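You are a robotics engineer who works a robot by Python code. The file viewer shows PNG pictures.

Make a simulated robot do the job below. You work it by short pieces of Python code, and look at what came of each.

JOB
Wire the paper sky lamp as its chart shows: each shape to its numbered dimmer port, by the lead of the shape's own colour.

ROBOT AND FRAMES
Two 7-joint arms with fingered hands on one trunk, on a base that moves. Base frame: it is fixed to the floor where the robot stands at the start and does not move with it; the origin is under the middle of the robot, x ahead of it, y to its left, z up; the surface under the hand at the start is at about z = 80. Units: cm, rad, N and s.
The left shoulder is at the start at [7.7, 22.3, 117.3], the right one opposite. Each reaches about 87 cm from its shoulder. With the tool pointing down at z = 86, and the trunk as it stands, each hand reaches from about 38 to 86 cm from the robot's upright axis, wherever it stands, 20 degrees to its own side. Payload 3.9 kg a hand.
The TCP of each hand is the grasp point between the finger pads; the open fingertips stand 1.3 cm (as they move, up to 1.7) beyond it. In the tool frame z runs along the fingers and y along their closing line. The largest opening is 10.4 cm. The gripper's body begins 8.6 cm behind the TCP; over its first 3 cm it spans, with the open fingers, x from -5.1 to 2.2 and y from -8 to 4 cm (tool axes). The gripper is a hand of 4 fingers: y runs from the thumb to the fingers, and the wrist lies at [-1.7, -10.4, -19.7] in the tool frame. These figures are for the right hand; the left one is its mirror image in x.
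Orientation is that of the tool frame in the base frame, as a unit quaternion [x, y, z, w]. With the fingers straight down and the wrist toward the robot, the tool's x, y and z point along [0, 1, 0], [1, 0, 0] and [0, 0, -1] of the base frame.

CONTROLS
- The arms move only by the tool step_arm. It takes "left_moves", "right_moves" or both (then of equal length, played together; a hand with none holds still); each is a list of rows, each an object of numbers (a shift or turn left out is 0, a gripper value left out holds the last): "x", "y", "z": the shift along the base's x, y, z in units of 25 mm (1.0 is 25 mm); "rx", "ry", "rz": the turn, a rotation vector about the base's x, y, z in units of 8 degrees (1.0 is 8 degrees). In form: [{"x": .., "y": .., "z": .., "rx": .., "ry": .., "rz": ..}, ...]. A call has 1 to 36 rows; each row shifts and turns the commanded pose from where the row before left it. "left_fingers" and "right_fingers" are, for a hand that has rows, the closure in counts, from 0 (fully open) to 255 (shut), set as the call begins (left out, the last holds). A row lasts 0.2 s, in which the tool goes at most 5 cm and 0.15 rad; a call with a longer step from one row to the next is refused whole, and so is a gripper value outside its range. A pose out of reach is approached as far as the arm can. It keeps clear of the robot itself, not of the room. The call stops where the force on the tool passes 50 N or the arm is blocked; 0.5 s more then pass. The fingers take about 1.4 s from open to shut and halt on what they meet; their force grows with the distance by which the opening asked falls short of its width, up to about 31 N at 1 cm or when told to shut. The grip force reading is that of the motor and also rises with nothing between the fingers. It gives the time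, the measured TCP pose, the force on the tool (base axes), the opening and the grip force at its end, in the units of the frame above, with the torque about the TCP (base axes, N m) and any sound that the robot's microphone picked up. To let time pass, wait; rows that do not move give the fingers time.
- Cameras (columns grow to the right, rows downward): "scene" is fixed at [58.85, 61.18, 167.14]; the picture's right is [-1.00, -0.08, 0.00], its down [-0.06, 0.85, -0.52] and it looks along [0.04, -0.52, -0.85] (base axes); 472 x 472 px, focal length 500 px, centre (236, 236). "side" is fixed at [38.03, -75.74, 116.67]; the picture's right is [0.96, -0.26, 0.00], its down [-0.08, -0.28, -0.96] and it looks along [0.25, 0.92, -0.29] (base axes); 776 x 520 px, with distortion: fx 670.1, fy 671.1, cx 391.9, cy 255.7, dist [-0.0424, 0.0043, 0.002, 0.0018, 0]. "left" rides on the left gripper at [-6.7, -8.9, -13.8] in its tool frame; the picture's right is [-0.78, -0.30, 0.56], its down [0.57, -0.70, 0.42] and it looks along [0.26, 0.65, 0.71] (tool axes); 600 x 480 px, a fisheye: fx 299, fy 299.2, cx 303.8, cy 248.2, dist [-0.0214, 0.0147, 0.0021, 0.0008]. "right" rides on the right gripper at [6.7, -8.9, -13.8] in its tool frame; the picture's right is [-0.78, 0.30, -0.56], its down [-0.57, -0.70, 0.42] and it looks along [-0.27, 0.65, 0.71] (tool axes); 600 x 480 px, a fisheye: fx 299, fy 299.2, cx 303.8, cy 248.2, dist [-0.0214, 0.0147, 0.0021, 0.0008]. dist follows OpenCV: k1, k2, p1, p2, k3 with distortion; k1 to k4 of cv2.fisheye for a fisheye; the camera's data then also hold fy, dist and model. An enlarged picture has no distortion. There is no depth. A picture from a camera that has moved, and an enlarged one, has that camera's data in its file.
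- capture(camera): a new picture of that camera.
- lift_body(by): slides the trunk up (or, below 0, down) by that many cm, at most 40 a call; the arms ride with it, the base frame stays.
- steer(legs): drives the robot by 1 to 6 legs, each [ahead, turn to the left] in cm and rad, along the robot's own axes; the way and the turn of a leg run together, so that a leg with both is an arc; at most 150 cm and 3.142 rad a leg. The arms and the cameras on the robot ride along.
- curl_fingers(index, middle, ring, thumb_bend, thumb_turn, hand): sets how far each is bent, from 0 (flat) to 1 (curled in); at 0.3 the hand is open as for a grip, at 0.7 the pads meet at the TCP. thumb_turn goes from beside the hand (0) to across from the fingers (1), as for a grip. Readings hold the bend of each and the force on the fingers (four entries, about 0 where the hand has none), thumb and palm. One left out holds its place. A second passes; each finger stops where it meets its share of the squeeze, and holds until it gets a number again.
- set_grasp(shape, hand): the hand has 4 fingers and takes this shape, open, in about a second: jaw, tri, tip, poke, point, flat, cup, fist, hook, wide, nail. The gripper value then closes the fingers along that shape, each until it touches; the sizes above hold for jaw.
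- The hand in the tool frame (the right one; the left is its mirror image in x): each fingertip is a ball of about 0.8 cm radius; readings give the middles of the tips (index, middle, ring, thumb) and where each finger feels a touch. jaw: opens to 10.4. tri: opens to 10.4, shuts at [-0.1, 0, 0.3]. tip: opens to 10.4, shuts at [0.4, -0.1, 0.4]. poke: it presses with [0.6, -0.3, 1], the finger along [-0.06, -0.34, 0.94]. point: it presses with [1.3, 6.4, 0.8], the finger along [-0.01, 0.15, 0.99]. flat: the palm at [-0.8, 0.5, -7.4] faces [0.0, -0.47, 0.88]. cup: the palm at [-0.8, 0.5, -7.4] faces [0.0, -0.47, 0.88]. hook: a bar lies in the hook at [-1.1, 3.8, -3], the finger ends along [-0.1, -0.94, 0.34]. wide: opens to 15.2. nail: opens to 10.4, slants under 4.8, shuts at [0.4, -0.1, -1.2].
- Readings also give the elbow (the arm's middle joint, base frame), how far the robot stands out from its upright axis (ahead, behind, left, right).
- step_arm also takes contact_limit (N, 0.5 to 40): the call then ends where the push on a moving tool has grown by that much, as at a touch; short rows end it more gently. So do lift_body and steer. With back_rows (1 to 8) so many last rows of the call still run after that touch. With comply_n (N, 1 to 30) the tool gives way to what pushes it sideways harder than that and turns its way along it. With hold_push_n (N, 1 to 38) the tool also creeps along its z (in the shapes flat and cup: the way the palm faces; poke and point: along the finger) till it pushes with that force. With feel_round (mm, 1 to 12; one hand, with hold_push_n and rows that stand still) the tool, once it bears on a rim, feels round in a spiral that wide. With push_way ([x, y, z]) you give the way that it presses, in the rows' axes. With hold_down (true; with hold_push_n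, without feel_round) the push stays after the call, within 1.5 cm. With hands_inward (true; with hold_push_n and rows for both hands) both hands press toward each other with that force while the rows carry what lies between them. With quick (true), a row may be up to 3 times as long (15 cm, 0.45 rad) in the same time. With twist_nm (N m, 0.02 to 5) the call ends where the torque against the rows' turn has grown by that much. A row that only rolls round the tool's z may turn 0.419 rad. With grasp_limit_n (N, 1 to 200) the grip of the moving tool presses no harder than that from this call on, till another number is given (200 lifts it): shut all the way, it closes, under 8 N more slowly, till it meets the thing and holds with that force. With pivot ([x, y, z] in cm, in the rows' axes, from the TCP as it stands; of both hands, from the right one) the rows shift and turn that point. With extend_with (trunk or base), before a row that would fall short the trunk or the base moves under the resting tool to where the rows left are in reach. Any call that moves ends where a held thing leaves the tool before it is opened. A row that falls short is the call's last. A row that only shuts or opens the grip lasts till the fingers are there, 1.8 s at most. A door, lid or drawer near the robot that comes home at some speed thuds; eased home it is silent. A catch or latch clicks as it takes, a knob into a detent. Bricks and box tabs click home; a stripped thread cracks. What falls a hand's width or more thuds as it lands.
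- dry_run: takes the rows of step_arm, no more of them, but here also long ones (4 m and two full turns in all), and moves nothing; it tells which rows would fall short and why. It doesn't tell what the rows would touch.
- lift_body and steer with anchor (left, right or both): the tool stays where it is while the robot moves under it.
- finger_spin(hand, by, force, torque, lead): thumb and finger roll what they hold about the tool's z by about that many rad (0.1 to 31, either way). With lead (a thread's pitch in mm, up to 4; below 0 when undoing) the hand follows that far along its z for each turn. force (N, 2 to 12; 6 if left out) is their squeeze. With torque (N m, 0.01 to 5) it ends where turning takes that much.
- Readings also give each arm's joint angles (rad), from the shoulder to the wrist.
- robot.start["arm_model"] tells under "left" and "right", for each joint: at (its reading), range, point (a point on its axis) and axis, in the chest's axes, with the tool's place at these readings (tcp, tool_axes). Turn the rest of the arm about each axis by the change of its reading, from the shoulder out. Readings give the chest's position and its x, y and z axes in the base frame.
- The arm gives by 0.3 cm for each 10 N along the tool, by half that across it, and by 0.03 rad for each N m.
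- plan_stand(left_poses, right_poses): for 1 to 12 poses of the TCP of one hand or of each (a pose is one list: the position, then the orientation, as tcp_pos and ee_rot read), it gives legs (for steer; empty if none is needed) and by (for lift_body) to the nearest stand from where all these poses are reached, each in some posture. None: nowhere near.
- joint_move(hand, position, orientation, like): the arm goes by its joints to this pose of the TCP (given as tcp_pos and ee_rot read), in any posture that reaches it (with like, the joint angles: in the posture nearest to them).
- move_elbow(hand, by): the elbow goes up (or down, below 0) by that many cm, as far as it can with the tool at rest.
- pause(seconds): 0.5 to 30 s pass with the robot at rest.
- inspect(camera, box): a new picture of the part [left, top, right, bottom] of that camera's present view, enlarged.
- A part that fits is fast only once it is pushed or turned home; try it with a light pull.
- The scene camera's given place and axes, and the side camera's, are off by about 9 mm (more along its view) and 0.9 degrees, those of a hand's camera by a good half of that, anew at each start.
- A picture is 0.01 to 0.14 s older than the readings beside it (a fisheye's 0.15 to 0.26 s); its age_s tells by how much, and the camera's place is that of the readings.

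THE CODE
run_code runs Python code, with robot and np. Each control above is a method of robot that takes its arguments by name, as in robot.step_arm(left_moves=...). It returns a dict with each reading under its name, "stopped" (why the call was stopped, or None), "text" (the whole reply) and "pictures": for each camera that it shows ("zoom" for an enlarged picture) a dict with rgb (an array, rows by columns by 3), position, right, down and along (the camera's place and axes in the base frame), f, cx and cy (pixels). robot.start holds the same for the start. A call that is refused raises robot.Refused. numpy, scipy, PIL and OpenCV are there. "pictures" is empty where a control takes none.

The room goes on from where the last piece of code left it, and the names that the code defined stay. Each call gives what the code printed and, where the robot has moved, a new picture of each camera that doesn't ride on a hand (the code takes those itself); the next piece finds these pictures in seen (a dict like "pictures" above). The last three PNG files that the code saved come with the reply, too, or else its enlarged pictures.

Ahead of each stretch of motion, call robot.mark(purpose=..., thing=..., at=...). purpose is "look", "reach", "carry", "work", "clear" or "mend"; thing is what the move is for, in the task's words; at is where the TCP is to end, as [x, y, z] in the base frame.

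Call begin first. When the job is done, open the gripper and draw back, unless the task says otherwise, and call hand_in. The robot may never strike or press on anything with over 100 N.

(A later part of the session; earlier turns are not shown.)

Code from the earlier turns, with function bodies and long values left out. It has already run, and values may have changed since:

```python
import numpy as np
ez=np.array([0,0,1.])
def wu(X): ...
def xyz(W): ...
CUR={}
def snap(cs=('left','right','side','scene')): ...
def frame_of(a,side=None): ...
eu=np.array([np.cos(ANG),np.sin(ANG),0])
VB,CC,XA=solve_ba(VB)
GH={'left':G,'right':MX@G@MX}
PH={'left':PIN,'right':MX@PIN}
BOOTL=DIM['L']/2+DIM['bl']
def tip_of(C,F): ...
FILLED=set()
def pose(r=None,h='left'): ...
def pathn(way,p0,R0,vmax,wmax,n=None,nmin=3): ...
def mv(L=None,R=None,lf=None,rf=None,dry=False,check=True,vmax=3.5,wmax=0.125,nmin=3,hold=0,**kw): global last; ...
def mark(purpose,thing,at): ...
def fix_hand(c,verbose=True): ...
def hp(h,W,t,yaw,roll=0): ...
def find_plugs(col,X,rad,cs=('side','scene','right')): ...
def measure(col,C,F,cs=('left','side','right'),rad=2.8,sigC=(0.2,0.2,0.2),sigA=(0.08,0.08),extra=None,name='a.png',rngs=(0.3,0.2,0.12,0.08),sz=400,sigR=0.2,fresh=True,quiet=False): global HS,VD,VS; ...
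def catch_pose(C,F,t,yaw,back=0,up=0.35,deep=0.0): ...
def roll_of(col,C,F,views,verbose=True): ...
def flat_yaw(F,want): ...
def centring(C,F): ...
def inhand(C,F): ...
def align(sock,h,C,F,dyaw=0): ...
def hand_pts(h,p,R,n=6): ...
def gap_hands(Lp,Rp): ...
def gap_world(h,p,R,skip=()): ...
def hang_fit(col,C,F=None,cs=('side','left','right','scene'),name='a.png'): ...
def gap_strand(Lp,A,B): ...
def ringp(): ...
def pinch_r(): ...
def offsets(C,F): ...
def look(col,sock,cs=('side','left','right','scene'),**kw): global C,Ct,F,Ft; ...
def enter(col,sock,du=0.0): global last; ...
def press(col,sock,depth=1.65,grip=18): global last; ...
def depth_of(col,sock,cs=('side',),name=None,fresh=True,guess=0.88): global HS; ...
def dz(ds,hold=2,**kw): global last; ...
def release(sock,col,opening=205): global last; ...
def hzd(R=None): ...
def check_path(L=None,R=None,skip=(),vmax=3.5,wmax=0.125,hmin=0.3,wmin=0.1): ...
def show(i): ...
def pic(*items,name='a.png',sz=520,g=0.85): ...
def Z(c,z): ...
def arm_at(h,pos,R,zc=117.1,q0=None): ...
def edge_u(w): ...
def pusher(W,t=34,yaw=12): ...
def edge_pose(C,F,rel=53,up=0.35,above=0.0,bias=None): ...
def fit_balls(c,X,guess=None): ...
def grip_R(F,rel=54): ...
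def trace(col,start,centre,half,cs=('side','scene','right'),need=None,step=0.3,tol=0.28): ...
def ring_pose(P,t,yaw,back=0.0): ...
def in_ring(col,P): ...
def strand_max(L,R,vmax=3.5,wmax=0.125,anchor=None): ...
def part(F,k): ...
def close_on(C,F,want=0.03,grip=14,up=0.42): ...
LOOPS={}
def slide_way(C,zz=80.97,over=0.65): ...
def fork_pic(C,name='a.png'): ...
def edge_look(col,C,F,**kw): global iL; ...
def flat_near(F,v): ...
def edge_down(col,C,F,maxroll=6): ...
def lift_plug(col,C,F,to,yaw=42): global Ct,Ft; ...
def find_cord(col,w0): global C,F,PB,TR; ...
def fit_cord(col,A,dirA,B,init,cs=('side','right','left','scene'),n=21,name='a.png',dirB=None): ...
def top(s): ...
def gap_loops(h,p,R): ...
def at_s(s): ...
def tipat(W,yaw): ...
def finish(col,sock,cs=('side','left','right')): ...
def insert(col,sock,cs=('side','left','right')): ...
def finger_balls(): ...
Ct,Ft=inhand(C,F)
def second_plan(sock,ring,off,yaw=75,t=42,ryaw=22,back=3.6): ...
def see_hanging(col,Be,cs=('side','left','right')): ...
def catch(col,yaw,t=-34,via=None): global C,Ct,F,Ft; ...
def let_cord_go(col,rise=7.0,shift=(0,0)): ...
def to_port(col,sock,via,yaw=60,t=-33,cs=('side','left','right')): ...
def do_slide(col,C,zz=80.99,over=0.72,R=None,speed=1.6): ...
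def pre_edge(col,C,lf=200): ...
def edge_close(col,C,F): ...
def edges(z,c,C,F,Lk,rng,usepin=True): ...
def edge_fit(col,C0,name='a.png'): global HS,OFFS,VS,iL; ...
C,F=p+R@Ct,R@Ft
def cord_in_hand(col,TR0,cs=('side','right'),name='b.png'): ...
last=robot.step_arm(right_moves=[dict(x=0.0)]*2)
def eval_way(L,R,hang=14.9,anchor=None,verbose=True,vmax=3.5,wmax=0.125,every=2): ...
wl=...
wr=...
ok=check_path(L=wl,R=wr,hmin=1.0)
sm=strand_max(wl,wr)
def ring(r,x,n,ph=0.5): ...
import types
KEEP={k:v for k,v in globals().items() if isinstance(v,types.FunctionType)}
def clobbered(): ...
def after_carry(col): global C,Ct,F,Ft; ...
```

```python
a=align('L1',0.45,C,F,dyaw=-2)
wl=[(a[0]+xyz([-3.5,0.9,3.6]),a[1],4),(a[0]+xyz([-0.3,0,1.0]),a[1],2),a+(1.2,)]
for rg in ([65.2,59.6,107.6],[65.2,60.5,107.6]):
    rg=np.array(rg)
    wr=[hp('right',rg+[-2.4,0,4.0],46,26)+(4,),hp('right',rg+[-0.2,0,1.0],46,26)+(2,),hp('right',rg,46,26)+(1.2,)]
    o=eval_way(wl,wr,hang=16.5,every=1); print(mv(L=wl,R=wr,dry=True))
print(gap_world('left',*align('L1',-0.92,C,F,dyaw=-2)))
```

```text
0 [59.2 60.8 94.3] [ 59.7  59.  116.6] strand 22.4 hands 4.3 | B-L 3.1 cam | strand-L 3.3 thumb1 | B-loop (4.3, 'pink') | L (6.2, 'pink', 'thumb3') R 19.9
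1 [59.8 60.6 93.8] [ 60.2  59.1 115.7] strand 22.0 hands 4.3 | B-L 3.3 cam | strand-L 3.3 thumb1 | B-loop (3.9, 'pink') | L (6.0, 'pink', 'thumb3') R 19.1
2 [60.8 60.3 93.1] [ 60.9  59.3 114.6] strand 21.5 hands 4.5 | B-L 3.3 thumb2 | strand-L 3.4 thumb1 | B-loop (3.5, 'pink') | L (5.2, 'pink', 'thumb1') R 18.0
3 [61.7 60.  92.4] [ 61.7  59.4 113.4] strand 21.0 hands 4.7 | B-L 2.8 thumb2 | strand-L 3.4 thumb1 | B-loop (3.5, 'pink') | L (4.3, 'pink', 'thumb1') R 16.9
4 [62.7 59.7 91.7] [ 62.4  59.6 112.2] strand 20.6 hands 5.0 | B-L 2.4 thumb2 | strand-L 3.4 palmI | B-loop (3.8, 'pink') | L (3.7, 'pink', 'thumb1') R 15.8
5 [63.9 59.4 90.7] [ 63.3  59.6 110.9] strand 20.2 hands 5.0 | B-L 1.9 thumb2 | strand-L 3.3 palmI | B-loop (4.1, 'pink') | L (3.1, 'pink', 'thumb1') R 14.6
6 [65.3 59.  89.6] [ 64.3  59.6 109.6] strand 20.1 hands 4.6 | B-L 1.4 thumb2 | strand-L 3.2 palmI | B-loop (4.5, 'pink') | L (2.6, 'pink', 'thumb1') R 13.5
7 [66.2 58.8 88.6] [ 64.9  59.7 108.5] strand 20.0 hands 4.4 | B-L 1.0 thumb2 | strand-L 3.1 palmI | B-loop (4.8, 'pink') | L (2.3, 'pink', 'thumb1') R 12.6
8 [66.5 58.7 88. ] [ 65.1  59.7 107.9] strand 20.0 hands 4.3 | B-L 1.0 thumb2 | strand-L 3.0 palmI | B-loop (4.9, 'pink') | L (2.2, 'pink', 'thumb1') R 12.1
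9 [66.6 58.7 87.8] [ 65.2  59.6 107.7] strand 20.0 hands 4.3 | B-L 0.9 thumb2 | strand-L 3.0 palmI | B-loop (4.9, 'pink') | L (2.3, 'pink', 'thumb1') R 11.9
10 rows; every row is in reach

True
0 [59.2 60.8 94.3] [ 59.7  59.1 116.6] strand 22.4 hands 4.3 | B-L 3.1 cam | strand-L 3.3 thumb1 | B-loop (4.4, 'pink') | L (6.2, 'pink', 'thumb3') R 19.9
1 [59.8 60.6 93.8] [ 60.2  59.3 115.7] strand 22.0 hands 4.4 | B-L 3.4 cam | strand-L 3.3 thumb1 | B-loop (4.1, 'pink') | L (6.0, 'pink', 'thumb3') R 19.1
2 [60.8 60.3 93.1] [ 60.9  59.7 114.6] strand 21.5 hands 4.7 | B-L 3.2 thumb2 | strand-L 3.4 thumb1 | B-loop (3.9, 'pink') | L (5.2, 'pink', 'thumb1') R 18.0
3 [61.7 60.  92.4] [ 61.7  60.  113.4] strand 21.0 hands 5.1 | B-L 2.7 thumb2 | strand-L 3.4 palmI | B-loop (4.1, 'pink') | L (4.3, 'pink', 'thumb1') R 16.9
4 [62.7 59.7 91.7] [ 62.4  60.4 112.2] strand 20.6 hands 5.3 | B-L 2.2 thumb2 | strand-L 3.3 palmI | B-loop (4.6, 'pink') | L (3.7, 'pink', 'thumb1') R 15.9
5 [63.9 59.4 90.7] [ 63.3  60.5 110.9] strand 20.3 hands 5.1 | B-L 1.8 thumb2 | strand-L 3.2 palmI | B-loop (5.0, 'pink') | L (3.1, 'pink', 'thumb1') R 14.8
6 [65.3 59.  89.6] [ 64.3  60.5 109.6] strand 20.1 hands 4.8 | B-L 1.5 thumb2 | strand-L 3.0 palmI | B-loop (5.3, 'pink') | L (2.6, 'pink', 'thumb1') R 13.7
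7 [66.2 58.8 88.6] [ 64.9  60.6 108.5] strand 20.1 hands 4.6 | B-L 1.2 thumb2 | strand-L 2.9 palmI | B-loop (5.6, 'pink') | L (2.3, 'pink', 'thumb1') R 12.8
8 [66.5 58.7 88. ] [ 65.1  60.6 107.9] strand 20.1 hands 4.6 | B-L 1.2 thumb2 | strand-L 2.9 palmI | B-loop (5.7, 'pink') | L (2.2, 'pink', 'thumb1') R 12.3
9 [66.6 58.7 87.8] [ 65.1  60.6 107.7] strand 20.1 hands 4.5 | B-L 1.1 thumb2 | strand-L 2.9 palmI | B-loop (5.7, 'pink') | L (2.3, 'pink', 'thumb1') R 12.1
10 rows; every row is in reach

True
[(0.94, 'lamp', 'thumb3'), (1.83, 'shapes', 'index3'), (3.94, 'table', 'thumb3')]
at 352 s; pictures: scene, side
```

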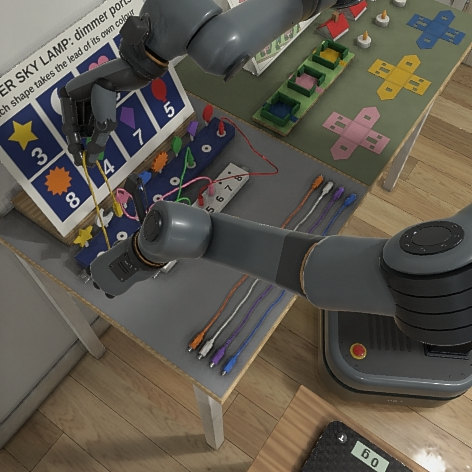

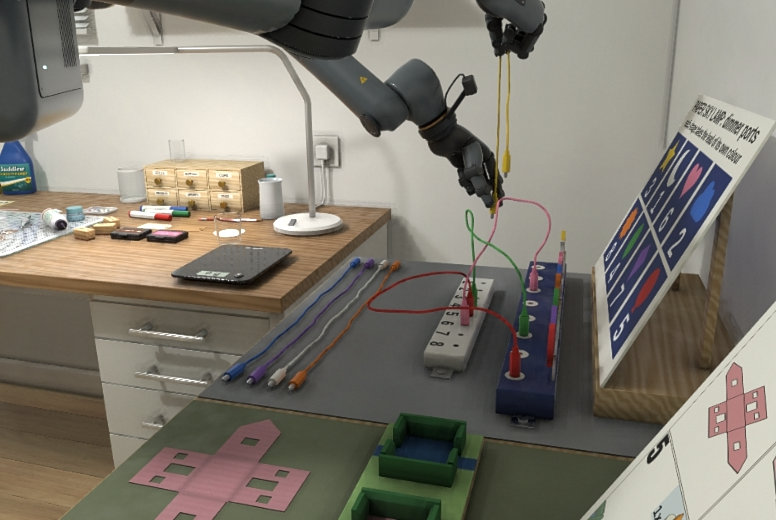

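```python
rg=np.array([65.6,60.0,107.5])
wr=[hp('right',rg+[-2.6,0,4.0],46,26)+(4,),hp('right',rg+[-0.2,0,1.0],46,26)+(2,),hp('right',rg,46,26)+(1.2,)]
assert check_path(L=wl,R=wr,hmin=1.0)
mark('carry','yellow plug to the star socket',a[0])
mv(L=wl,R=wr,hold=2)
look('yellow','L1',cs=('side','left','right','scene'))
```

```text
gaps: hands (4.3, 'cam', 'thumb3', 0) {'left': (1.83, 'shapes', 'index3', 19), 'right': (13.96, 'chart', 'ring1', 19)} of 20
t 355.1 stopped None
   L [65.78 59.06 86.16] F [-0.2 -0.1 -0.1] w 0.66 grip 14.1 ff [11.3, 0.0, 0.0, 0.0, 11.4, 0.0] touch [[-0.69, 0.4, 0.26], None, None, [-0.05, -0.6, 0.33]] q [ 1.21  0.72 -1.83  1.11  0.64 -0.44  2.43] elb [ 21.  52. 120.]
   R [ 65.76  59.6  107.55] F [-0.2 -0.  -0.1] w 0.0 grip 2.9 ff [0.1, 0.0, 0.0, 0.1, 0.0, 0.0] touch None q [ 1.32  0.04 -0.93  0.75  0.75 -0.8   1.62] elb [ 47.  11. 120.]
plug [66.521 58.752 85.514] axis [ 0.003 -0.001 -1.   ] [('side', 72, 0.009, 0.01), ('left', 30, 0.004, 0.33), ('right', 34, 0.01, 0.01), ('scene', 0, None, 0.0)]
   plug from pinch: outward 0.20, toward index 0.16, down 0.45; skew 0.2 tilt 56.3 | bias [ 0.03 -0.06 -0.09]
   tip - socket [-0.02  0.02  0.28] off square to the pads 1.3
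at 356 s; pictures: scene, side, a.png
```

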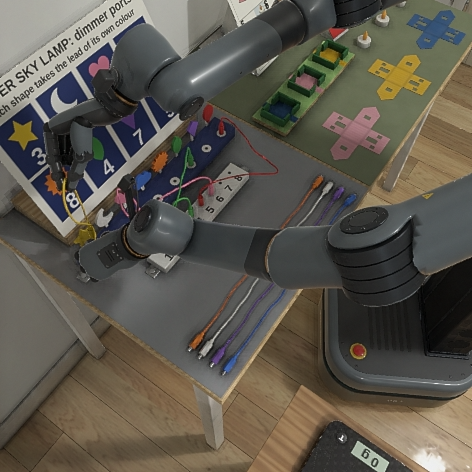

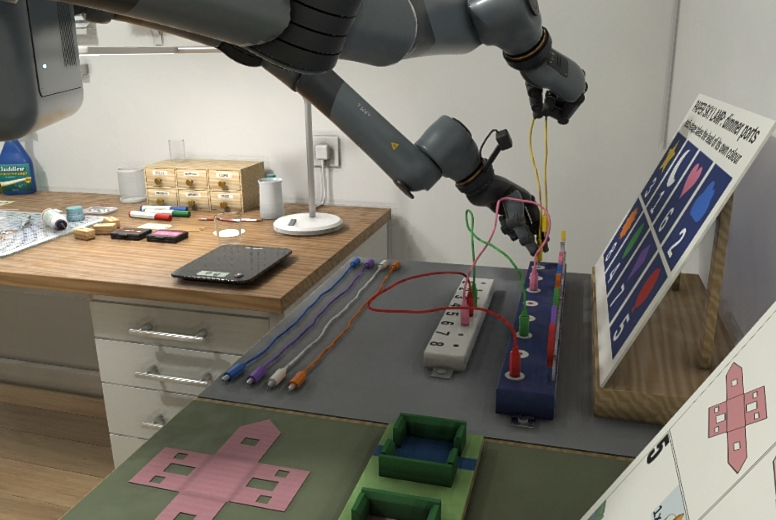

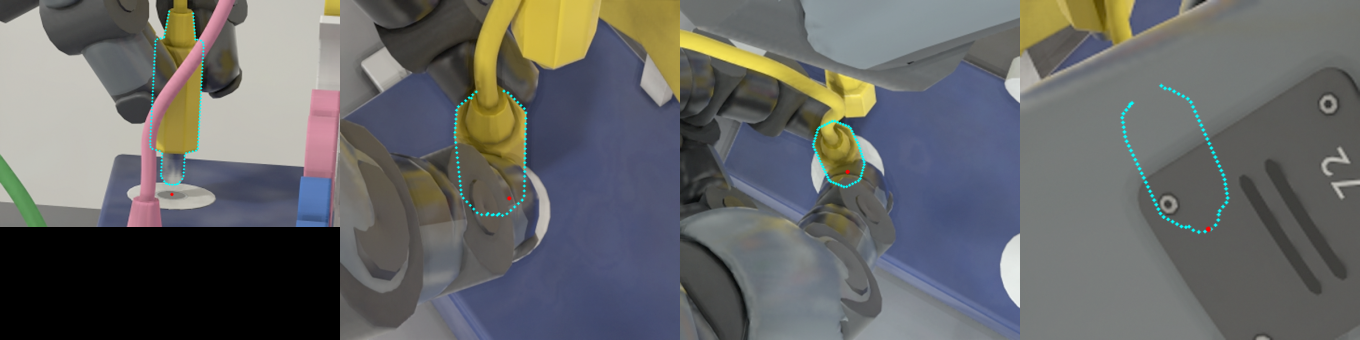

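```python
def inpinch(C,F):
    cs=[c for z,c in VS]; return offsets(C+(OFFS[cs.index('left')] if 'left' in cs else 0),F)[:3]
def finish(col,sock,cs=('side','left','right')):
    f=last.get('left_mean force',last['left_wrist_force'])[2]
    look(col,sock,cs=cs,sigA=(.03,.03)); e=wu(tip_of(C,F)-XA[sock]); do=inpinch(C,F)[0]; print('   in the pinch',np.round(inpinch(C,F),2))
    if e[2]<-0.12 and np.hypot(e[0],e[1])<0.16 and f<5.5 and -0.32<do<0.2:
        ok=press(col,sock,depth=1.65-max(0,f-2.5)/14); d=depth_of(col,sock,name='b.png',cs=cs[:2]); print('snap',ok,'depth',d); return ok
    print('NOT PRESSED',e,f,do); return False
print(np.round(inpinch(C,F),2))
insert('yellow','L1')
```

```text
[-0.06  0.02  0.6 ]
t 357.1 stopped None
   L [65.92 58.89 85.69] F [-0.6 -0.   1.7] w 0.79 grip 14.1 ff [13.0, 0.0, 0.1, 0.0, 13.4, 0.1] touch [[-0.62, 0.35, 0.26], None, None, [-0.19, -0.6, 0.32]] q [ 1.2   0.71 -1.83  1.08  0.63 -0.44  2.43] elb [ 22.  51. 120.]
plug [66.594 58.691 85.095] axis [-0.022  0.013 -1.   ] [('side', 76, 0.01, 0.01), ('left', 26, 0.004, 0.38), ('right', 26, 0.006, 0.02)]
   plug from pinch: outward 0.16, toward index 0.18, down 0.27; skew 0.1 tilt 54.7 | bias [-0.01  0.01 -0.21]
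   tip - socket [-0.01 -0.01 -0.14] off square to the pads -0.3
   in the pinch [-0.06 -0.03  0.5 ]
t 358.8 stopped None
   L [65.79 59.13 84.83] F [ 0.4 -0.3 10.4] w 0.77 grip 18.1 ff [18.0, 0.0, 0.1, 0.1, 18.4, 0.0] touch [[-0.72, 0.44, 0.32], None, None, [-0.27, -0.59, 0.18]] q [ 1.17  0.69 -1.82  1.04  0.61 -0.42  2.44] elb [ 21.  51. 119.]
   > heard: snap
snap True depth 0.94
at 359 s; pictures: scene, side, a.png, b.png
```

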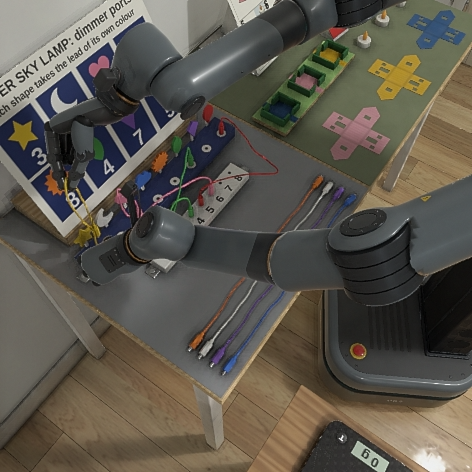

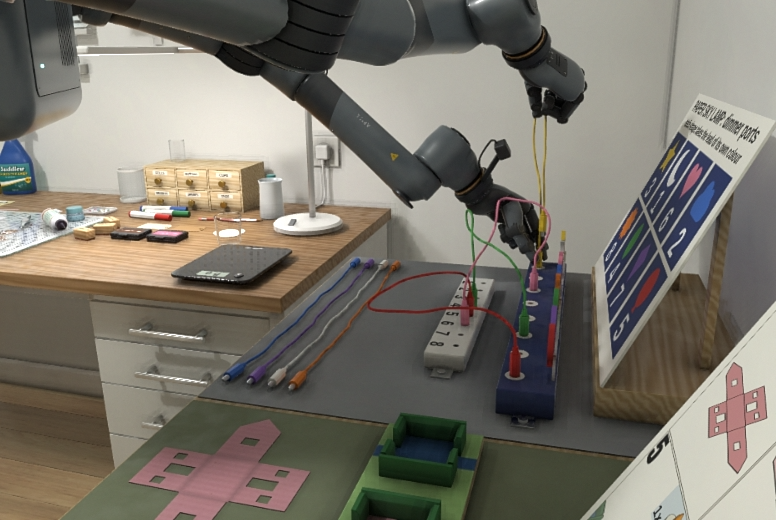

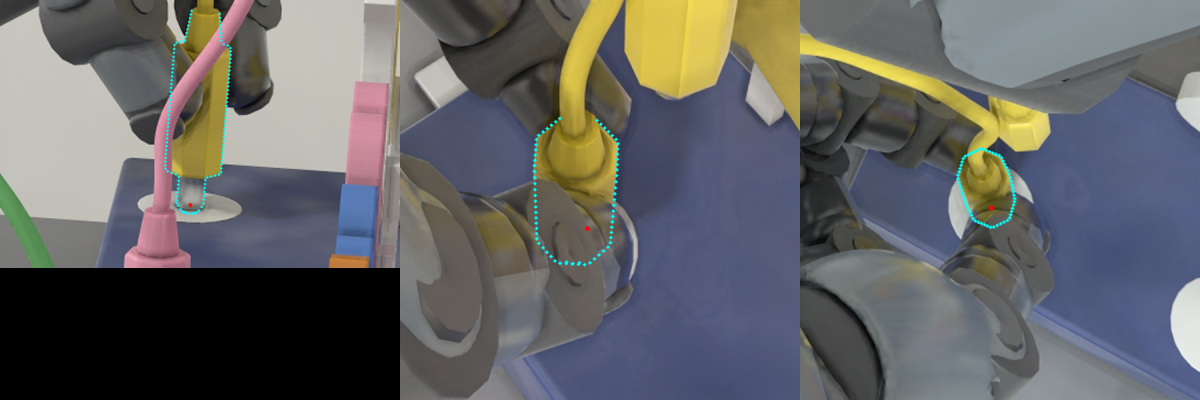

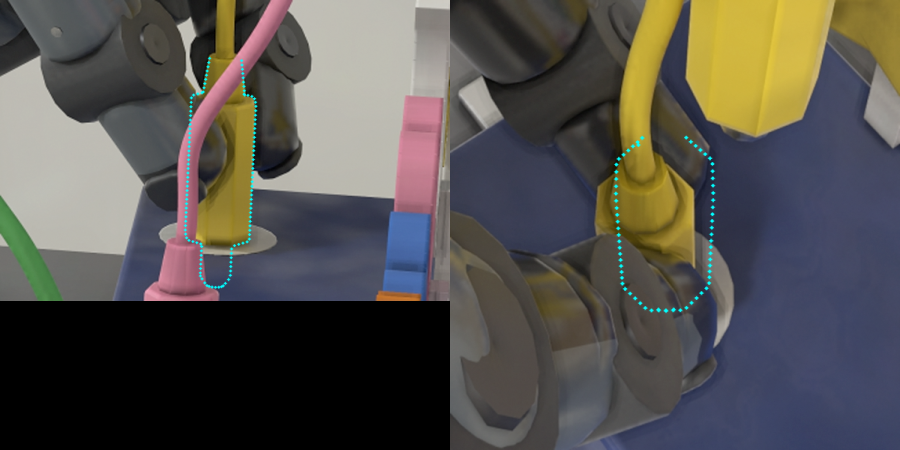

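```python
FILLED.add('L1')
for rg,t,ry in (([56.2,62,104.8],30,25),([56.2,62,104.8],40,26),([57.5,62.5,105.3],35,26)):
    wl,wr,Be,ok,sm=second_plan('L1',rg,[1.7,-3.3,-16.5],yaw=62,t=t,ryaw=ry); print(rg,t,ok,sm,mv(L=wl,R=wr,dry=True),np.round(arm_at('right',*wr[-1][:2],126.1)[:2],2))
o=eval_way(wl,wr,hang=16.5,anchor='L1',every=1)
```

```text
gaps: hands (3.3, 'cam', 'thumb1', 20) {'left': (0.93, 'lamp', 'thumb3', 0), 'right': (14.01, 'chart', 'ring1', 0)} of 22
   strand [21.2 21.2 21.2 21.3 21.5 21.7 21.6 21.5 21.4 21.5 21.5]
   at the catch [(2.7, 'cam', 'thumb1'), (3.3, 'cam', 'ring2'), (3.1, 'cam', 'palmR')] [(5.4, 'green', 'thumb1', 14), (5.7, 'pink', 'thumb1', 22)]
11 rows; every row is in reach

[56.2, 62, 104.8] 30 True 21.67660105535035 True [0.3 2. ]
   gaps: hands (2.7, 'cam', 'thumb1', 21) {'left': (0.93, 'lamp', 'thumb3', 0), 'right': (14.01, 'chart', 'ring1', 0)} of 22
   strand [21.2 21.2 21.2 21.3 21.5 21.7 21.6 21.5 21.4 21.5 21.5]
   at the catch [(2.1, 'cam', 'thumb1'), (2.5, 'cam', 'palmR'), (1.9, 'cam', 'palmR')] [(5.4, 'green', 'thumb1', 14), (5.7, 'pink', 'thumb1', 22)]
11 rows; every row is in reach

[56.2, 62, 104.8] 40 True 21.676570537351804 True [0.39 2.  ]
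   gaps: hands (3.0, 'cam', 'thumb1', 20) {'left': (0.93, 'lamp', 'thumb3', 0), 'right': (14.01, 'chart', 'ring1', 0)} of 22
   strand [21.2 21.2 21.2 21.3 21.4 21.6 21.6 21.4 21.4 21.4 21.4]
   at the catch [(2.4, 'cam', 'thumb1'), (3.0, 'cam', 'palmR'), (2.5, 'cam', 'palmR')] [(4.8, 'pink', 'thumb1', 22), (5.7, 'green', 'thumb1', 14)]
11 rows; every row is in reach

[57.5, 62.5, 105.3] 35 True 21.577269163992153 True [0.33 2.  ]
0 [66.6 58.7 86.4] [ 65.5  59.9 107.6] strand 21.2 hands 5.6 | B-L 2.1 thumb2 | strand-L 3.4 palmI | B-loop (5.3, 'pink') | L (3.0, 'pink', 'thumb1') R 11.9
1 [66.6 58.7 86.4] [ 65.4  59.9 107.6] strand 21.2 hands 5.6 | B-L 2.2 thumb2 | strand-L 3.9 thumb1 | B-loop (5.3, 'pink') | L (3.3, 'pink', 'thumb1') R 11.9
2 [66.6 58.7 86.4] [ 64.9  60.1 107.5] strand 21.2 hands 5.4 | B-L 2.2 thumb2 | strand-L 4.1 thumb1 | B-loop (5.2, 'pink') | L (3.7, 'pink', 'thumb1') R 11.9
3 [66.6 58.7 86.4] [ 63.9  60.4 107.5] strand 21.3 hands 5.1 | B-L 2.0 thumb3 | strand-L 4.4 thumb2 | B-loop (5.0, 'pink') | L (4.3, 'pink', 'thumb1') R 12.0
4 [66.6 58.7 86.4] [ 62.8  60.8 107.4] strand 21.4 hands 5.0 | B-L 1.9 thumb3 | strand-L 5.0 index3 | B-loop (4.9, 'pink') | L (4.9, 'pink', 'thumb1') R 12.1
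5 [66.6 58.7 86.4] [ 61.8  61.1 107.3] strand 21.6 hands 4.8 | B-L 1.8 index3 | strand-L 5.4 index3 | B-loop (5.0, 'pink') | L (5.5, 'pink', 'thumb1') R 12.2
6 [66.6 58.7 86.4] [ 60.7  61.5 107. ] strand 21.6 hands 4.4 | B-L 1.5 index3 | strand-L 5.9 index3 | B-loop (5.3, 'pink') | L (6.1, 'pink', 'thumb1') R 11.9
7 [66.6 58.7 86.4] [ 59.6  61.8 106.5] strand 21.4 hands 3.9 | B-L 1.4 index3 | strand-L 6.5 index3 | B-loop (5.7, 'pink') | L (6.8, 'pink', 'thumb1') R 11.5
8 [66.6 58.7 86.4] [ 58.5  62.2 105.9] strand 21.4 hands 3.4 | B-L 1.4 index3 | strand-L 7.1 index3 | B-loop (6.2, 'pink') | L (7.5, 'pink', 'thumb1') R 11.0
9 [66.6 58.7 86.4] [ 57.8  62.4 105.6] strand 21.4 hands 3.1 | B-L 1.4 index3 | strand-L 7.3 palmI | B-loop (6.7, 'pink') | L (8.0, 'green', 'thumb1') R 10.8
10 [66.6 58.7 86.4] [ 57.5  62.6 105.4] strand 21.4 hands 3.0 | B-L 1.4 index3 | strand-L 7.3 palmI | B-loop (6.9, 'pink') | L (8.1, 'green', 'thumb1') R 10.7
at 359 s; pictures: scene, side
```

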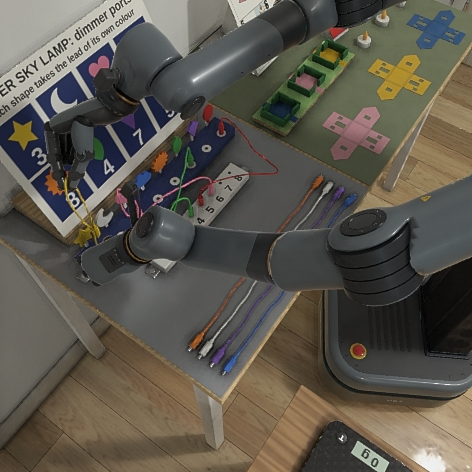

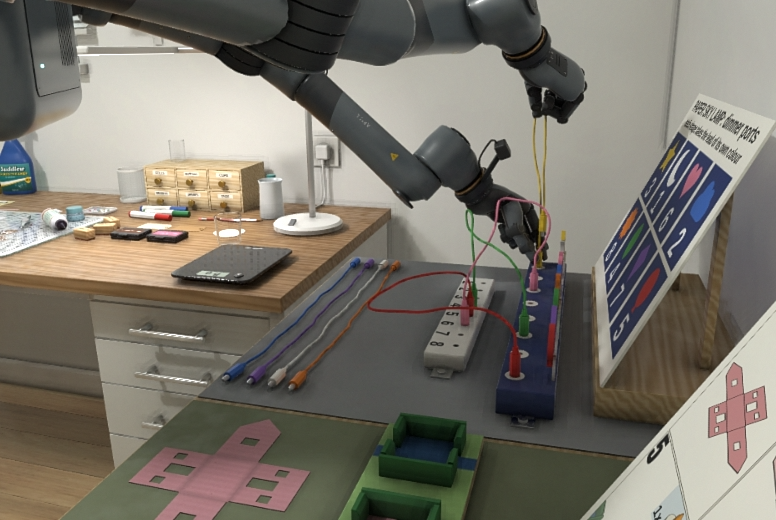

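```python
release('L1','yellow')
wl,wr,Be,ok,sm=second_plan('L1',[56.8,62,104.8],[1.7,-3.3,-16.5],yaw=60,t=30,ryaw=25)
assert ok and sm<21.9
mark('reach','yellow lead, second plug',catch_pose(Be,frame_of(-ez,eu),-34,60)[0])
mv(L=wl,R=wr,lf=200,hold=4)
C,F=see_hanging('yellow',Be); print(flat_yaw(F,60),depth_of('yellow','L1'))
```

```text
t 359.8 stopped None
   L [65.8  59.15 84.82] F [ 0.3 -0.4  0. ] w 2.08 grip 0.2 ff [0.0, 0.0, 0.0, 0.0, 0.1, 0.0] touch None q [ 1.18  0.7  -1.82  1.06  0.62 -0.43  2.43] elb [ 21.  51. 119.]
   gaps: hands (3.2, 'cam', 'thumb1', 20) {'left': (0.92, 'lamp', 'thumb3', 0), 'right': (14.02, 'chart', 'ring1', 0)} of 22
   strand [21.3 21.3 21.3 21.4 21.5 21.7 21.6 21.4 21.2 21.2 21.2]
   at the catch [(2.6, 'cam', 'thumb1'), (3.3, 'cam', 'ring2'), (3.2, 'cam', 'palmR')] [(5.3, 'pink', 'thumb1', 22), (5.4, 'green', 'thumb1', 14)]
t 362.9 stopped None
   L [54.82 60.83 89.27] F [ 0.2  0.1 -0. ] w 2.21 grip 0.2 ff [0.0, 0.1, 0.0, 0.0, 0.0, 0.0] touch None q [ 1.13  1.13 -1.76  1.61  0.36 -0.6   2.62] elb [ 11.  57. 124.]
   R [ 57.08  61.75 104.9 ] F [ 0.   0.2 -0.1] w 0.0 grip 3.5 ff [0.0, 0.0, 0.0, 0.1, 0.0, 0.0] touch None q [ 1.54 -0.07 -1.4   0.72  0.94 -0.95  1.88] elb [ 43.  15. 124.]
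   off right [ 0.15   0.181 -0.139]
[(array([58.56, 59.58, 89.04]), 4)]
plug [58.786 59.569 88.21 ] axis [ 0.018  0.017 -1.   ] [('side', 95, 0.008, 0.05), ('left', 69, 0.005, 0.04), ('right', 59, 0.01, 0.05)]
roll [('side', 43.6, 0.69, 0.006), ('left', 1.7, 0.88, 0.024), ('right', 1.7, 0.9, 0.041)] -> turn 1.0
67.95630209515454 0.95
at 364 s; pictures: scene, side, a.png
```

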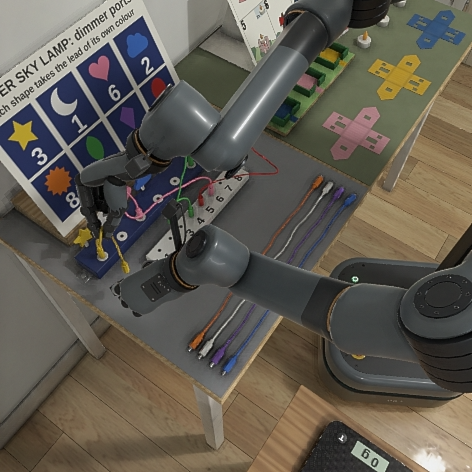

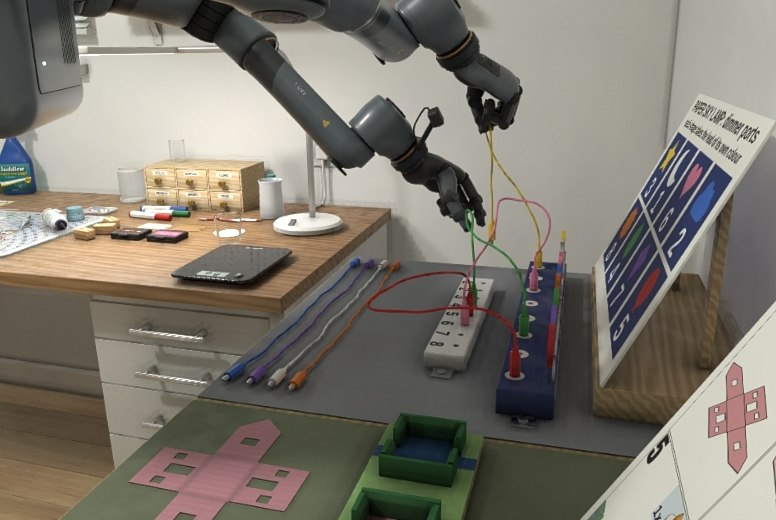

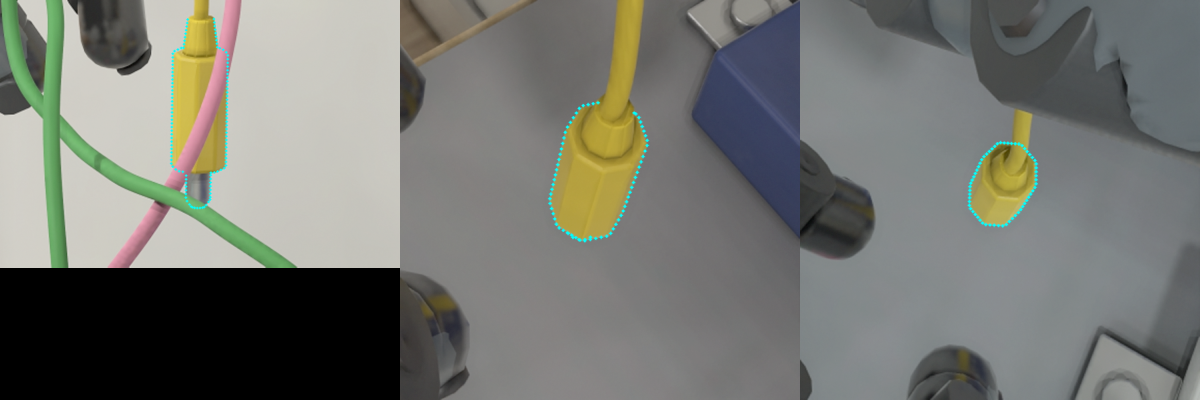

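```python
yaw=flat_yaw(F,60); print(gap_hands(catch_pose(C,F,-34,yaw,up=0.45),pose(None,'right')),gap_loops('left',*catch_pose(C,F,-34,yaw,up=0.45)))
catch('yellow',yaw); print(np.round(inpinch(C,F),2))
```

```text
(3.0, 'cam', 'ring2') [(5.1, 'pink', 'thumb1', 22), (5.6, 'green', 'thumb1', 14), (19.5, 'red', 'thumb1', 0)]
   plug from pinch: outward 3.19, toward index 0.82, down 0.96; skew 1.2 tilt 56.6 | bias [ 0.31 -0.15 -0.04]
   gaps: hands (3.0, 'cam', 'ring2', 7) {'left': (7.04, 'L1', 'index3', 7)} of 8
t 365.7 stopped None
   L [57.99 59.85 88.73] F [-0.   0.1 -0.1] w 2.21 grip 0.0 ff [0.0, 0.0, 0.0, 0.0, 0.1, 0.1] touch None q [ 1.1   1.   -1.69  1.54  0.39 -0.77  2.69] elb [ 14.  56. 122.]
plug [58.46  59.639 88.182] axis [-0.003  0.019 -1.   ] [('side', 55, 0.009, 0.03), ('left', 46, 0.004, 0.03), ('right', 57, 0.013, 0.04)]
   plug from pinch: outward -0.38, toward index -0.03, down 0.53; skew -0.3 tilt 54.7 | bias [ 0.33 -0.18  0.07]
t 366.6 stopped None
   L [57.8  59.96 88.59] F [-0.9 -0.2  0.3] w 2.21 grip 0.0 ff [0.0, 0.0, 0.1, 0.0, 0.0, 0.0] touch None q [ 1.1   1.01 -1.69  1.55  0.38 -0.76  2.7 ] elb [ 13.  55. 122.]
t 368.3 stopped None
   L [57.81 59.98 88.57] F [ 0.  0. -0.] w 0.43 grip 14.4 ff [12.6, 0.0, 0.1, 0.0, 12.6, 0.0] touch [[-0.51, 0.59, 0.5], None, None, [0.03, -0.46, 0.3]] q [ 1.1   1.01 -1.69  1.54  0.38 -0.76  2.7 ] elb [ 14.  56. 122.]
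   touch [[-0.51, 0.59, 0.5], None, None, [0.03, -0.46, 0.3]]
plug [58.294 59.981 88.081] axis [ 0.045  0.108 -0.993] [('side', 58, 0.006, 0.01), ('left', 32, 0.015, 0.01), ('right', 38, 0.019, 0.02)]
   plug from pinch: outward -0.28, toward index 0.21, down 0.50; skew 5.5 tilt 55.0 | bias [ 0.15 -0.15  0.09]
[-0.27  0.21  0.5 ]
at 368 s; pictures: scene, side, b.png, a.png
```

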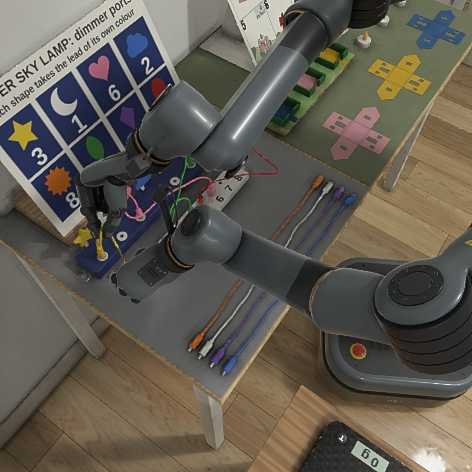

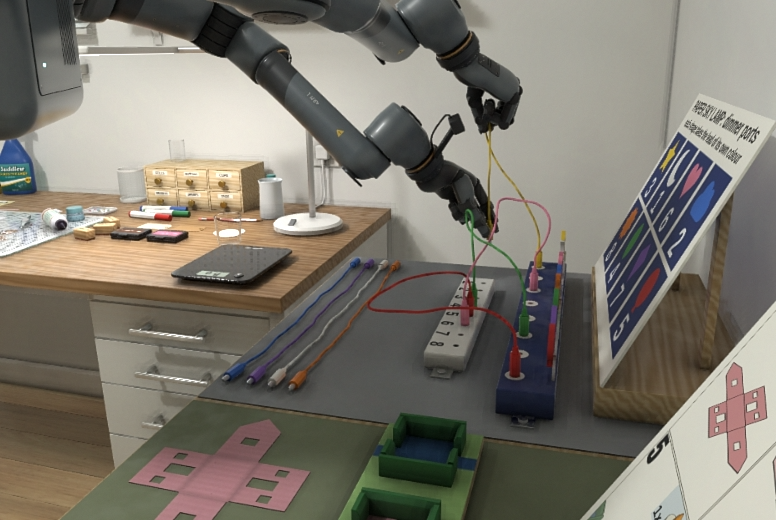

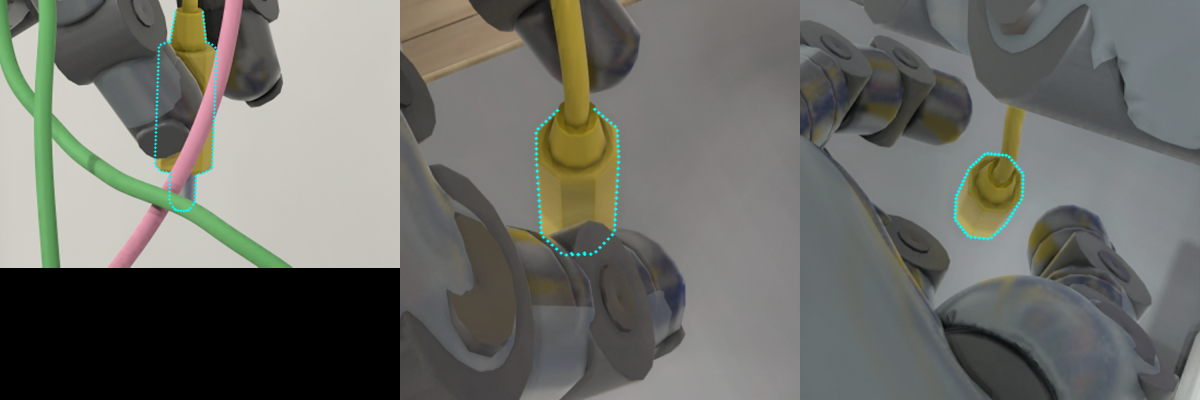

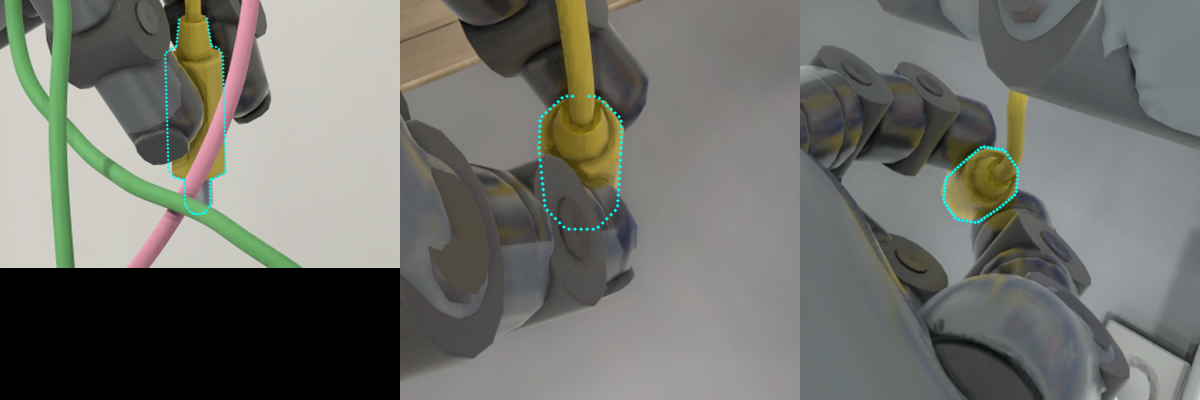

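```python
C,F=measure('yellow',C,F,cs=('side','left','right'),sigC=(.2,.2,.2),sigA=(.1,.1),sigR=0.1,sz=500); centring(C,F); print(np.round(inpinch(C,F),2)); print(last['left_fingertips'],last['left_opening'] if 'left_opening' in last else list(last))
F2=roll_of('yellow',C,F,VS); p,R=pose(); print(flat_yaw(F2,68), np.round(R.T@(C-p),2))
```

```text
plug [58.305 60.017 88.068] axis [ 0.048  0.128 -0.991] [('side', 56, 0.007, 0.01), ('left', 32, 0.004, 0.01), ('right', 44, 0.008, 0.01)]
   plug from pinch: outward -0.28, toward index 0.25, down 0.53; skew 6.6 tilt 54.5 | bias [ 0.15 -0.15  0.09]
[-0.27  0.25  0.53]
[[-0.73, 0.99, 0.39], [1.07, -0.31, -5.33], [3.05, -0.72, -6.06], [0.3, -0.99, 0.23]] ['stopped', 'text', 'time_s', 'left_tcp_pos', 'left_ee_rot', 'left_wrist_force', 'left_mean force', 'left_wrist_torque', 'left_gripper_width', 'left_grip_force', 'left_shape', 'left_bend', 'left_finger forces', 'left_fingertips', 'left_touch', 'left_joint angles', 'left_elbow', 'right_tcp_pos', 'right_ee_rot', 'right_wrist_force', 'right_mean force', 'right_wrist_torque', 'right_gripper_width', 'right_grip_force', 'right_shape', 'right_bend', 'right_finger forces', 'right_fingertips', 'right_joint angles', 'right_elbow', "left joints allow a turn about the tool's z of", 'trunk travel left (down, up)', 'robot x, y, heading', 'stands out', 'chest position', 'chest axes', 'pictures']
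roll [('side', 2.0, 1.0, 0.012), ('left', 22.5, 0.0, 0.0), ('right', 15.4, 0.83, 0.151)] -> turn 12.9
87.66033009977541 [-0.12  0.15  0.68]
at 368 s; pictures: a.png
```

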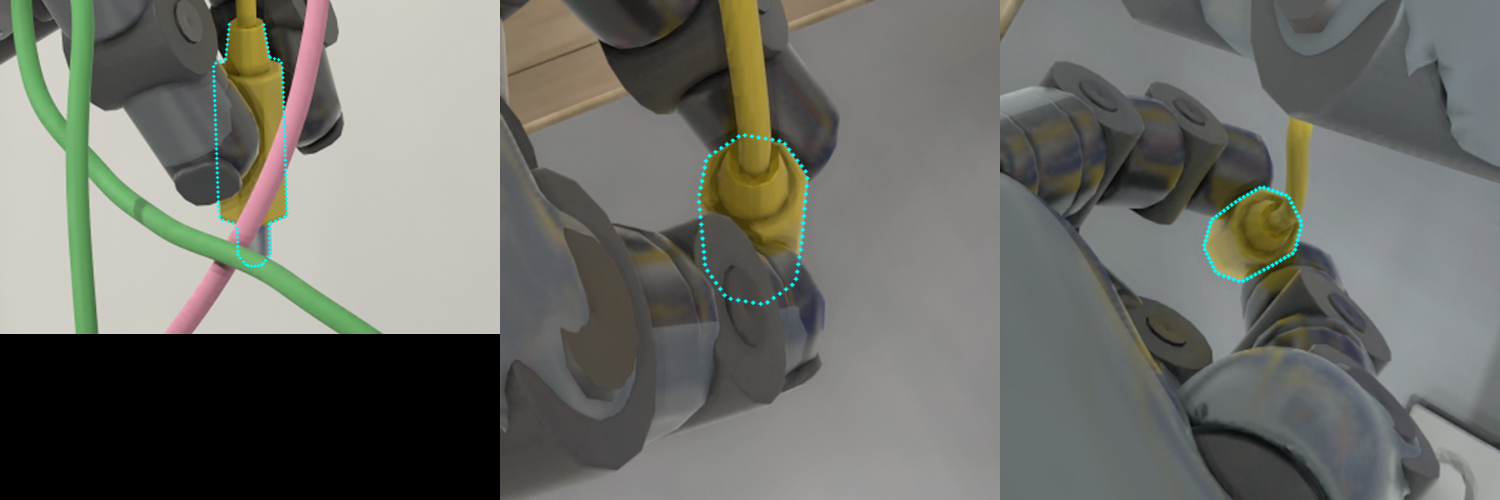

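```python
do,dy,da,ow,y_,a_=offsets(C,F); p,R=pose()
mark('mend','yellow lead, second plug',p)
mv(L=[(p-0.15*ow,R)],lf=208,nmin=2,hold=4,check=False)
C,F=see_hanging('yellow',C); centring(C,F); print(flat_yaw(F,68))
import time
for k in range(3):
    time.sleep(0.17); Ck,Fk=measure('yellow',C,F,cs=('side','left','right'),sigC=(.25,.25,.25),sigA=(.08,.08),sigR=0.03,name=None); print(np.round(inpinch(Ck,Fk),2),CUR['side'].get('time_s'),CUR['side'].get('age_s'))
```

```text
t 370.6 stopped None
   L [57.55 59.95 88.66] F [-0.3 -0.1 -0. ] w 1.99 grip 0.2 ff [0.0, 0.0, 0.0, 0.0, 0.0, 0.0] touch None q [ 1.1   1.02 -1.69  1.55  0.37 -0.76  2.7 ] elb [ 14.  56. 122.]
[(array([58.19, 59.78, 89.21]), 3)]
plug [58.256 59.886 88.078] axis [-0.007  0.026 -1.   ] [('side', 66, 0.013, 0.02), ('left', 50, 0.003, 0.02), ('right', 58, 0.013, 0.03)]
roll [('side', 14.7, 0.98, 0.001), ('left', 44.6, 0.94, 0.178), ('right', 0.1, 0.8, 0.027)] -> turn -0.3
   plug from pinch: outward -0.12, toward index 0.11, down 0.44; skew -0.0 tilt 54.4 | bias [ 0.27 -0.06 -0.05]
66.91856582534415
plug [58.254 59.885 88.073] axis [-0.007  0.026 -1.   ] [('side', 66, 0.013, 0.02), ('left', 50, 0.003, 0.01), ('right', 58, 0.012, 0.03)]
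[-0.12  0.1   0.45] None 0.044
plug [58.254 59.884 88.074] axis [-0.007  0.025 -1.   ] [('side', 66, 0.013, 0.02), ('left', 50, 0.003, 0.01), ('right', 57, 0.013, 0.03)]
[-0.12  0.1   0.45] None 0.044
plug [58.254 59.885 88.073] axis [-0.007  0.026 -1.   ] [('side', 66, 0.013, 0.02), ('left', 50, 0.003, 0.01), ('right', 58, 0.012, 0.03)]
[-0.12  0.1   0.45] None 0.044
at 371 s; pictures: scene, side, a.png
```

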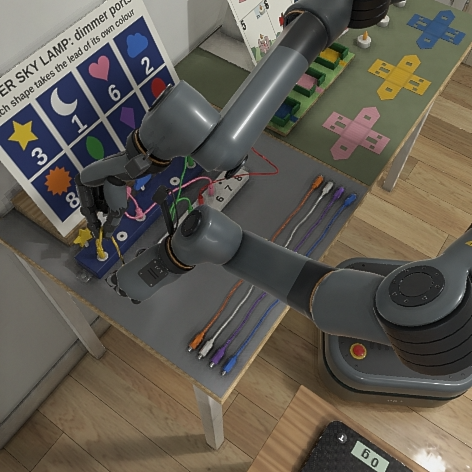

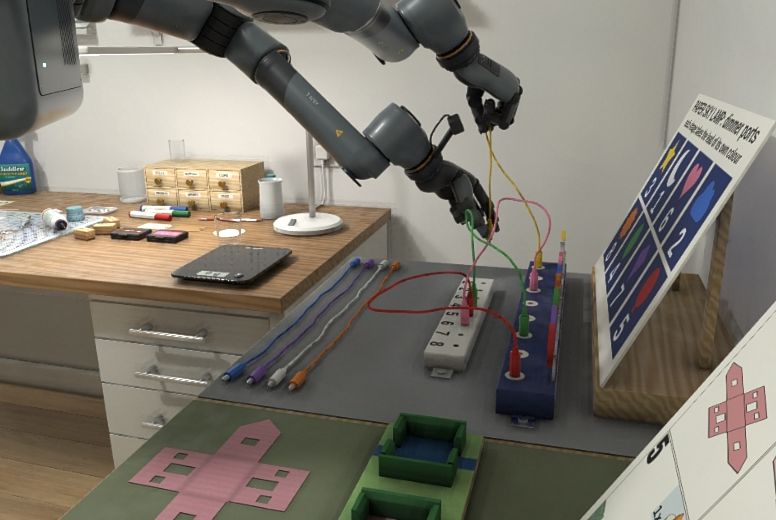

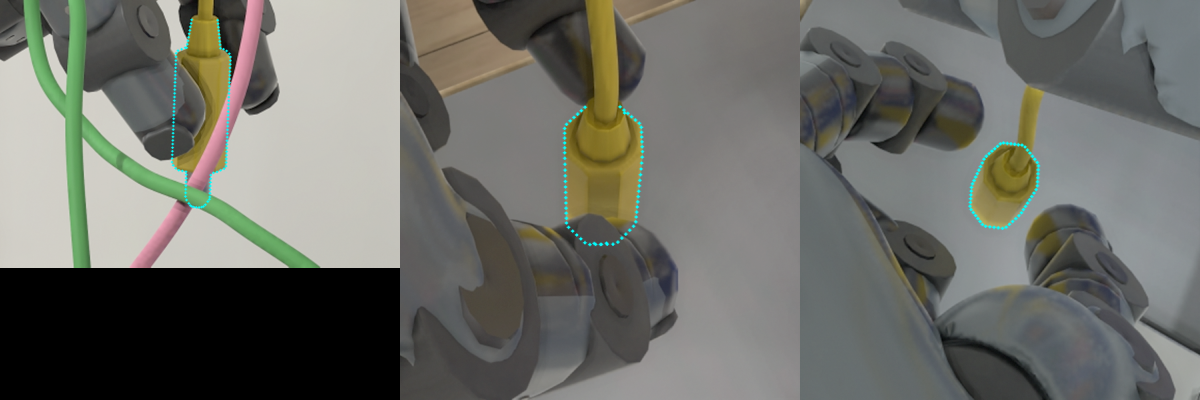

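```python
do,dy,da,ow,y_,a_=offsets(C,F); p,R=pose()
mv(L=[(p+(do-0.05)*ow+dy*y_,R)],lf=255,grasp_limit_n=14,nmin=2,hold=3,check=False)
C,F=measure('yellow',C,F,cs=('side','left','right'),sigC=(.2,.2,.2),sigA=(.1,.1),sigR=0.03); centring(C,F); Ct,Ft=inhand(C,F); print(np.round(inpinch(C,F),2),last['left_fingertips'])
```

```text
t 372.8 stopped None
   L [57.46 60.23 88.58] F [-0.1 -0.2  0.4] w 0.82 grip 13.9 ff [13.1, 0.0, 0.0, 0.0, 13.2, 0.0] touch [[-0.48, 0.45, 0.3], None, None, [-0.14, -0.48, 0.19]] q [ 1.09  1.02 -1.69  1.55  0.37 -0.76  2.69] elb [ 14.  56. 122.]
plug [58.025 60.127 88.153] axis [ 0.053  0.111 -0.992] [('side', 56, 0.005, 0.01), ('left', 32, 0.011, 0.02), ('right', 37, 0.011, 0.02)]
   plug from pinch: outward -0.27, toward index 0.13, down 0.36; skew 5.8 tilt 55.3 | bias [ 0.26 -0.17  0.01]
[-0.27  0.11  0.36] [[-0.78, 0.88, 0.35], [1.09, -0.28, -5.74], [2.97, -0.54, -6.37], [0.2, -1.0, 0.24]]
at 373 s; pictures: scene, side, a.png
```

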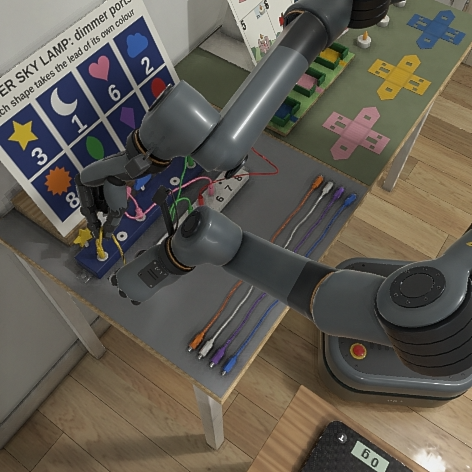

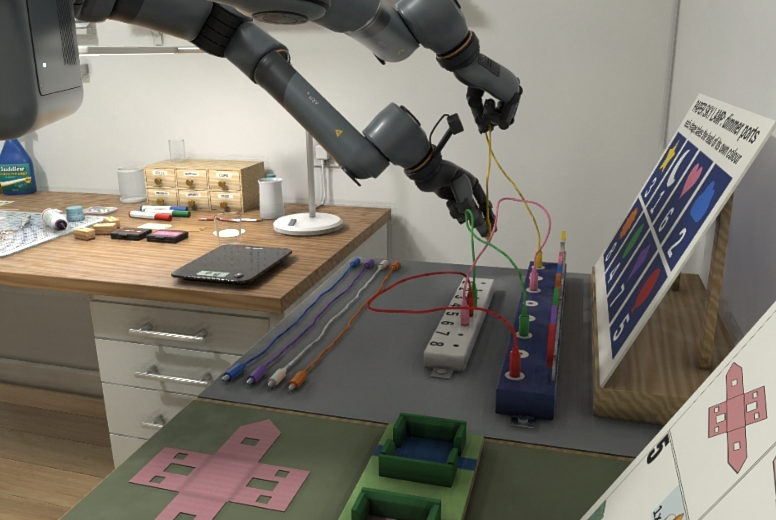

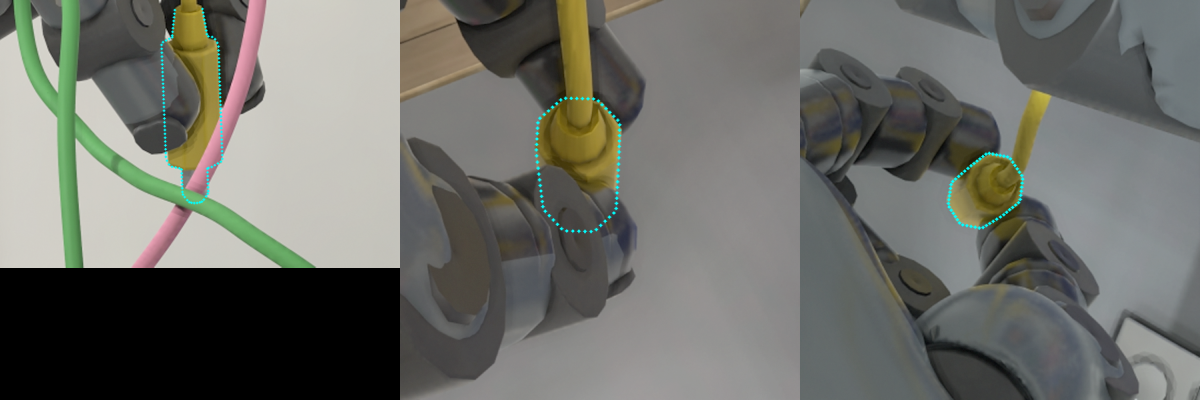

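```python
do,dy,da,ow,y_,a_=offsets(C,F); p,R=pose()
mv(L=[(p-0.08*ow+[0,0,0.05],R)],lf=208,nmin=2,hold=4,check=False)
C,F=see_hanging('yellow',C); centring(C,F); print(flat_yaw(F,68),np.round(inpinch(C,F),2),last['left_fingertips'])
```

```text
t 375.2 stopped None
   L [57.48 60.04 88.62] F [-0.4 -0.2 -0.1] w 1.54 grip 0.0 ff [0.0, 0.0, 0.0, 0.1, 0.1, 0.1] touch None q [ 1.09  1.02 -1.69  1.56  0.37 -0.76  2.69] elb [ 13.  56. 122.]
[(array([58.11, 59.86, 89.15]), 3)]
plug [58.163 59.935 88.059] axis [-0.009  0.029 -1.   ] [('side', 63, 0.016, 0.02), ('left', 47, 0.003, 0.02), ('right', 59, 0.01, 0.03)]
roll [('side', 42.9, 0.83, 0.018), ('left', 44.3, 0.95, 0.158), ('right', 1.6, 0.85, 0.029)] -> turn -0.8
   plug from pinch: outward 0.00, toward index 0.07, down 0.54; skew 0.1 tilt 54.2 | bias [ 0.16 -0.02  0.07]
67.6857747947212 [-0.    0.05  0.55] [[-0.78, 1.58, 0.5], [1.14, -0.41, -4.61], [3.01, -0.64, -5.38], [-0.01, -1.83, 0.38]]
at 375 s; pictures: scene, side, a.png
```

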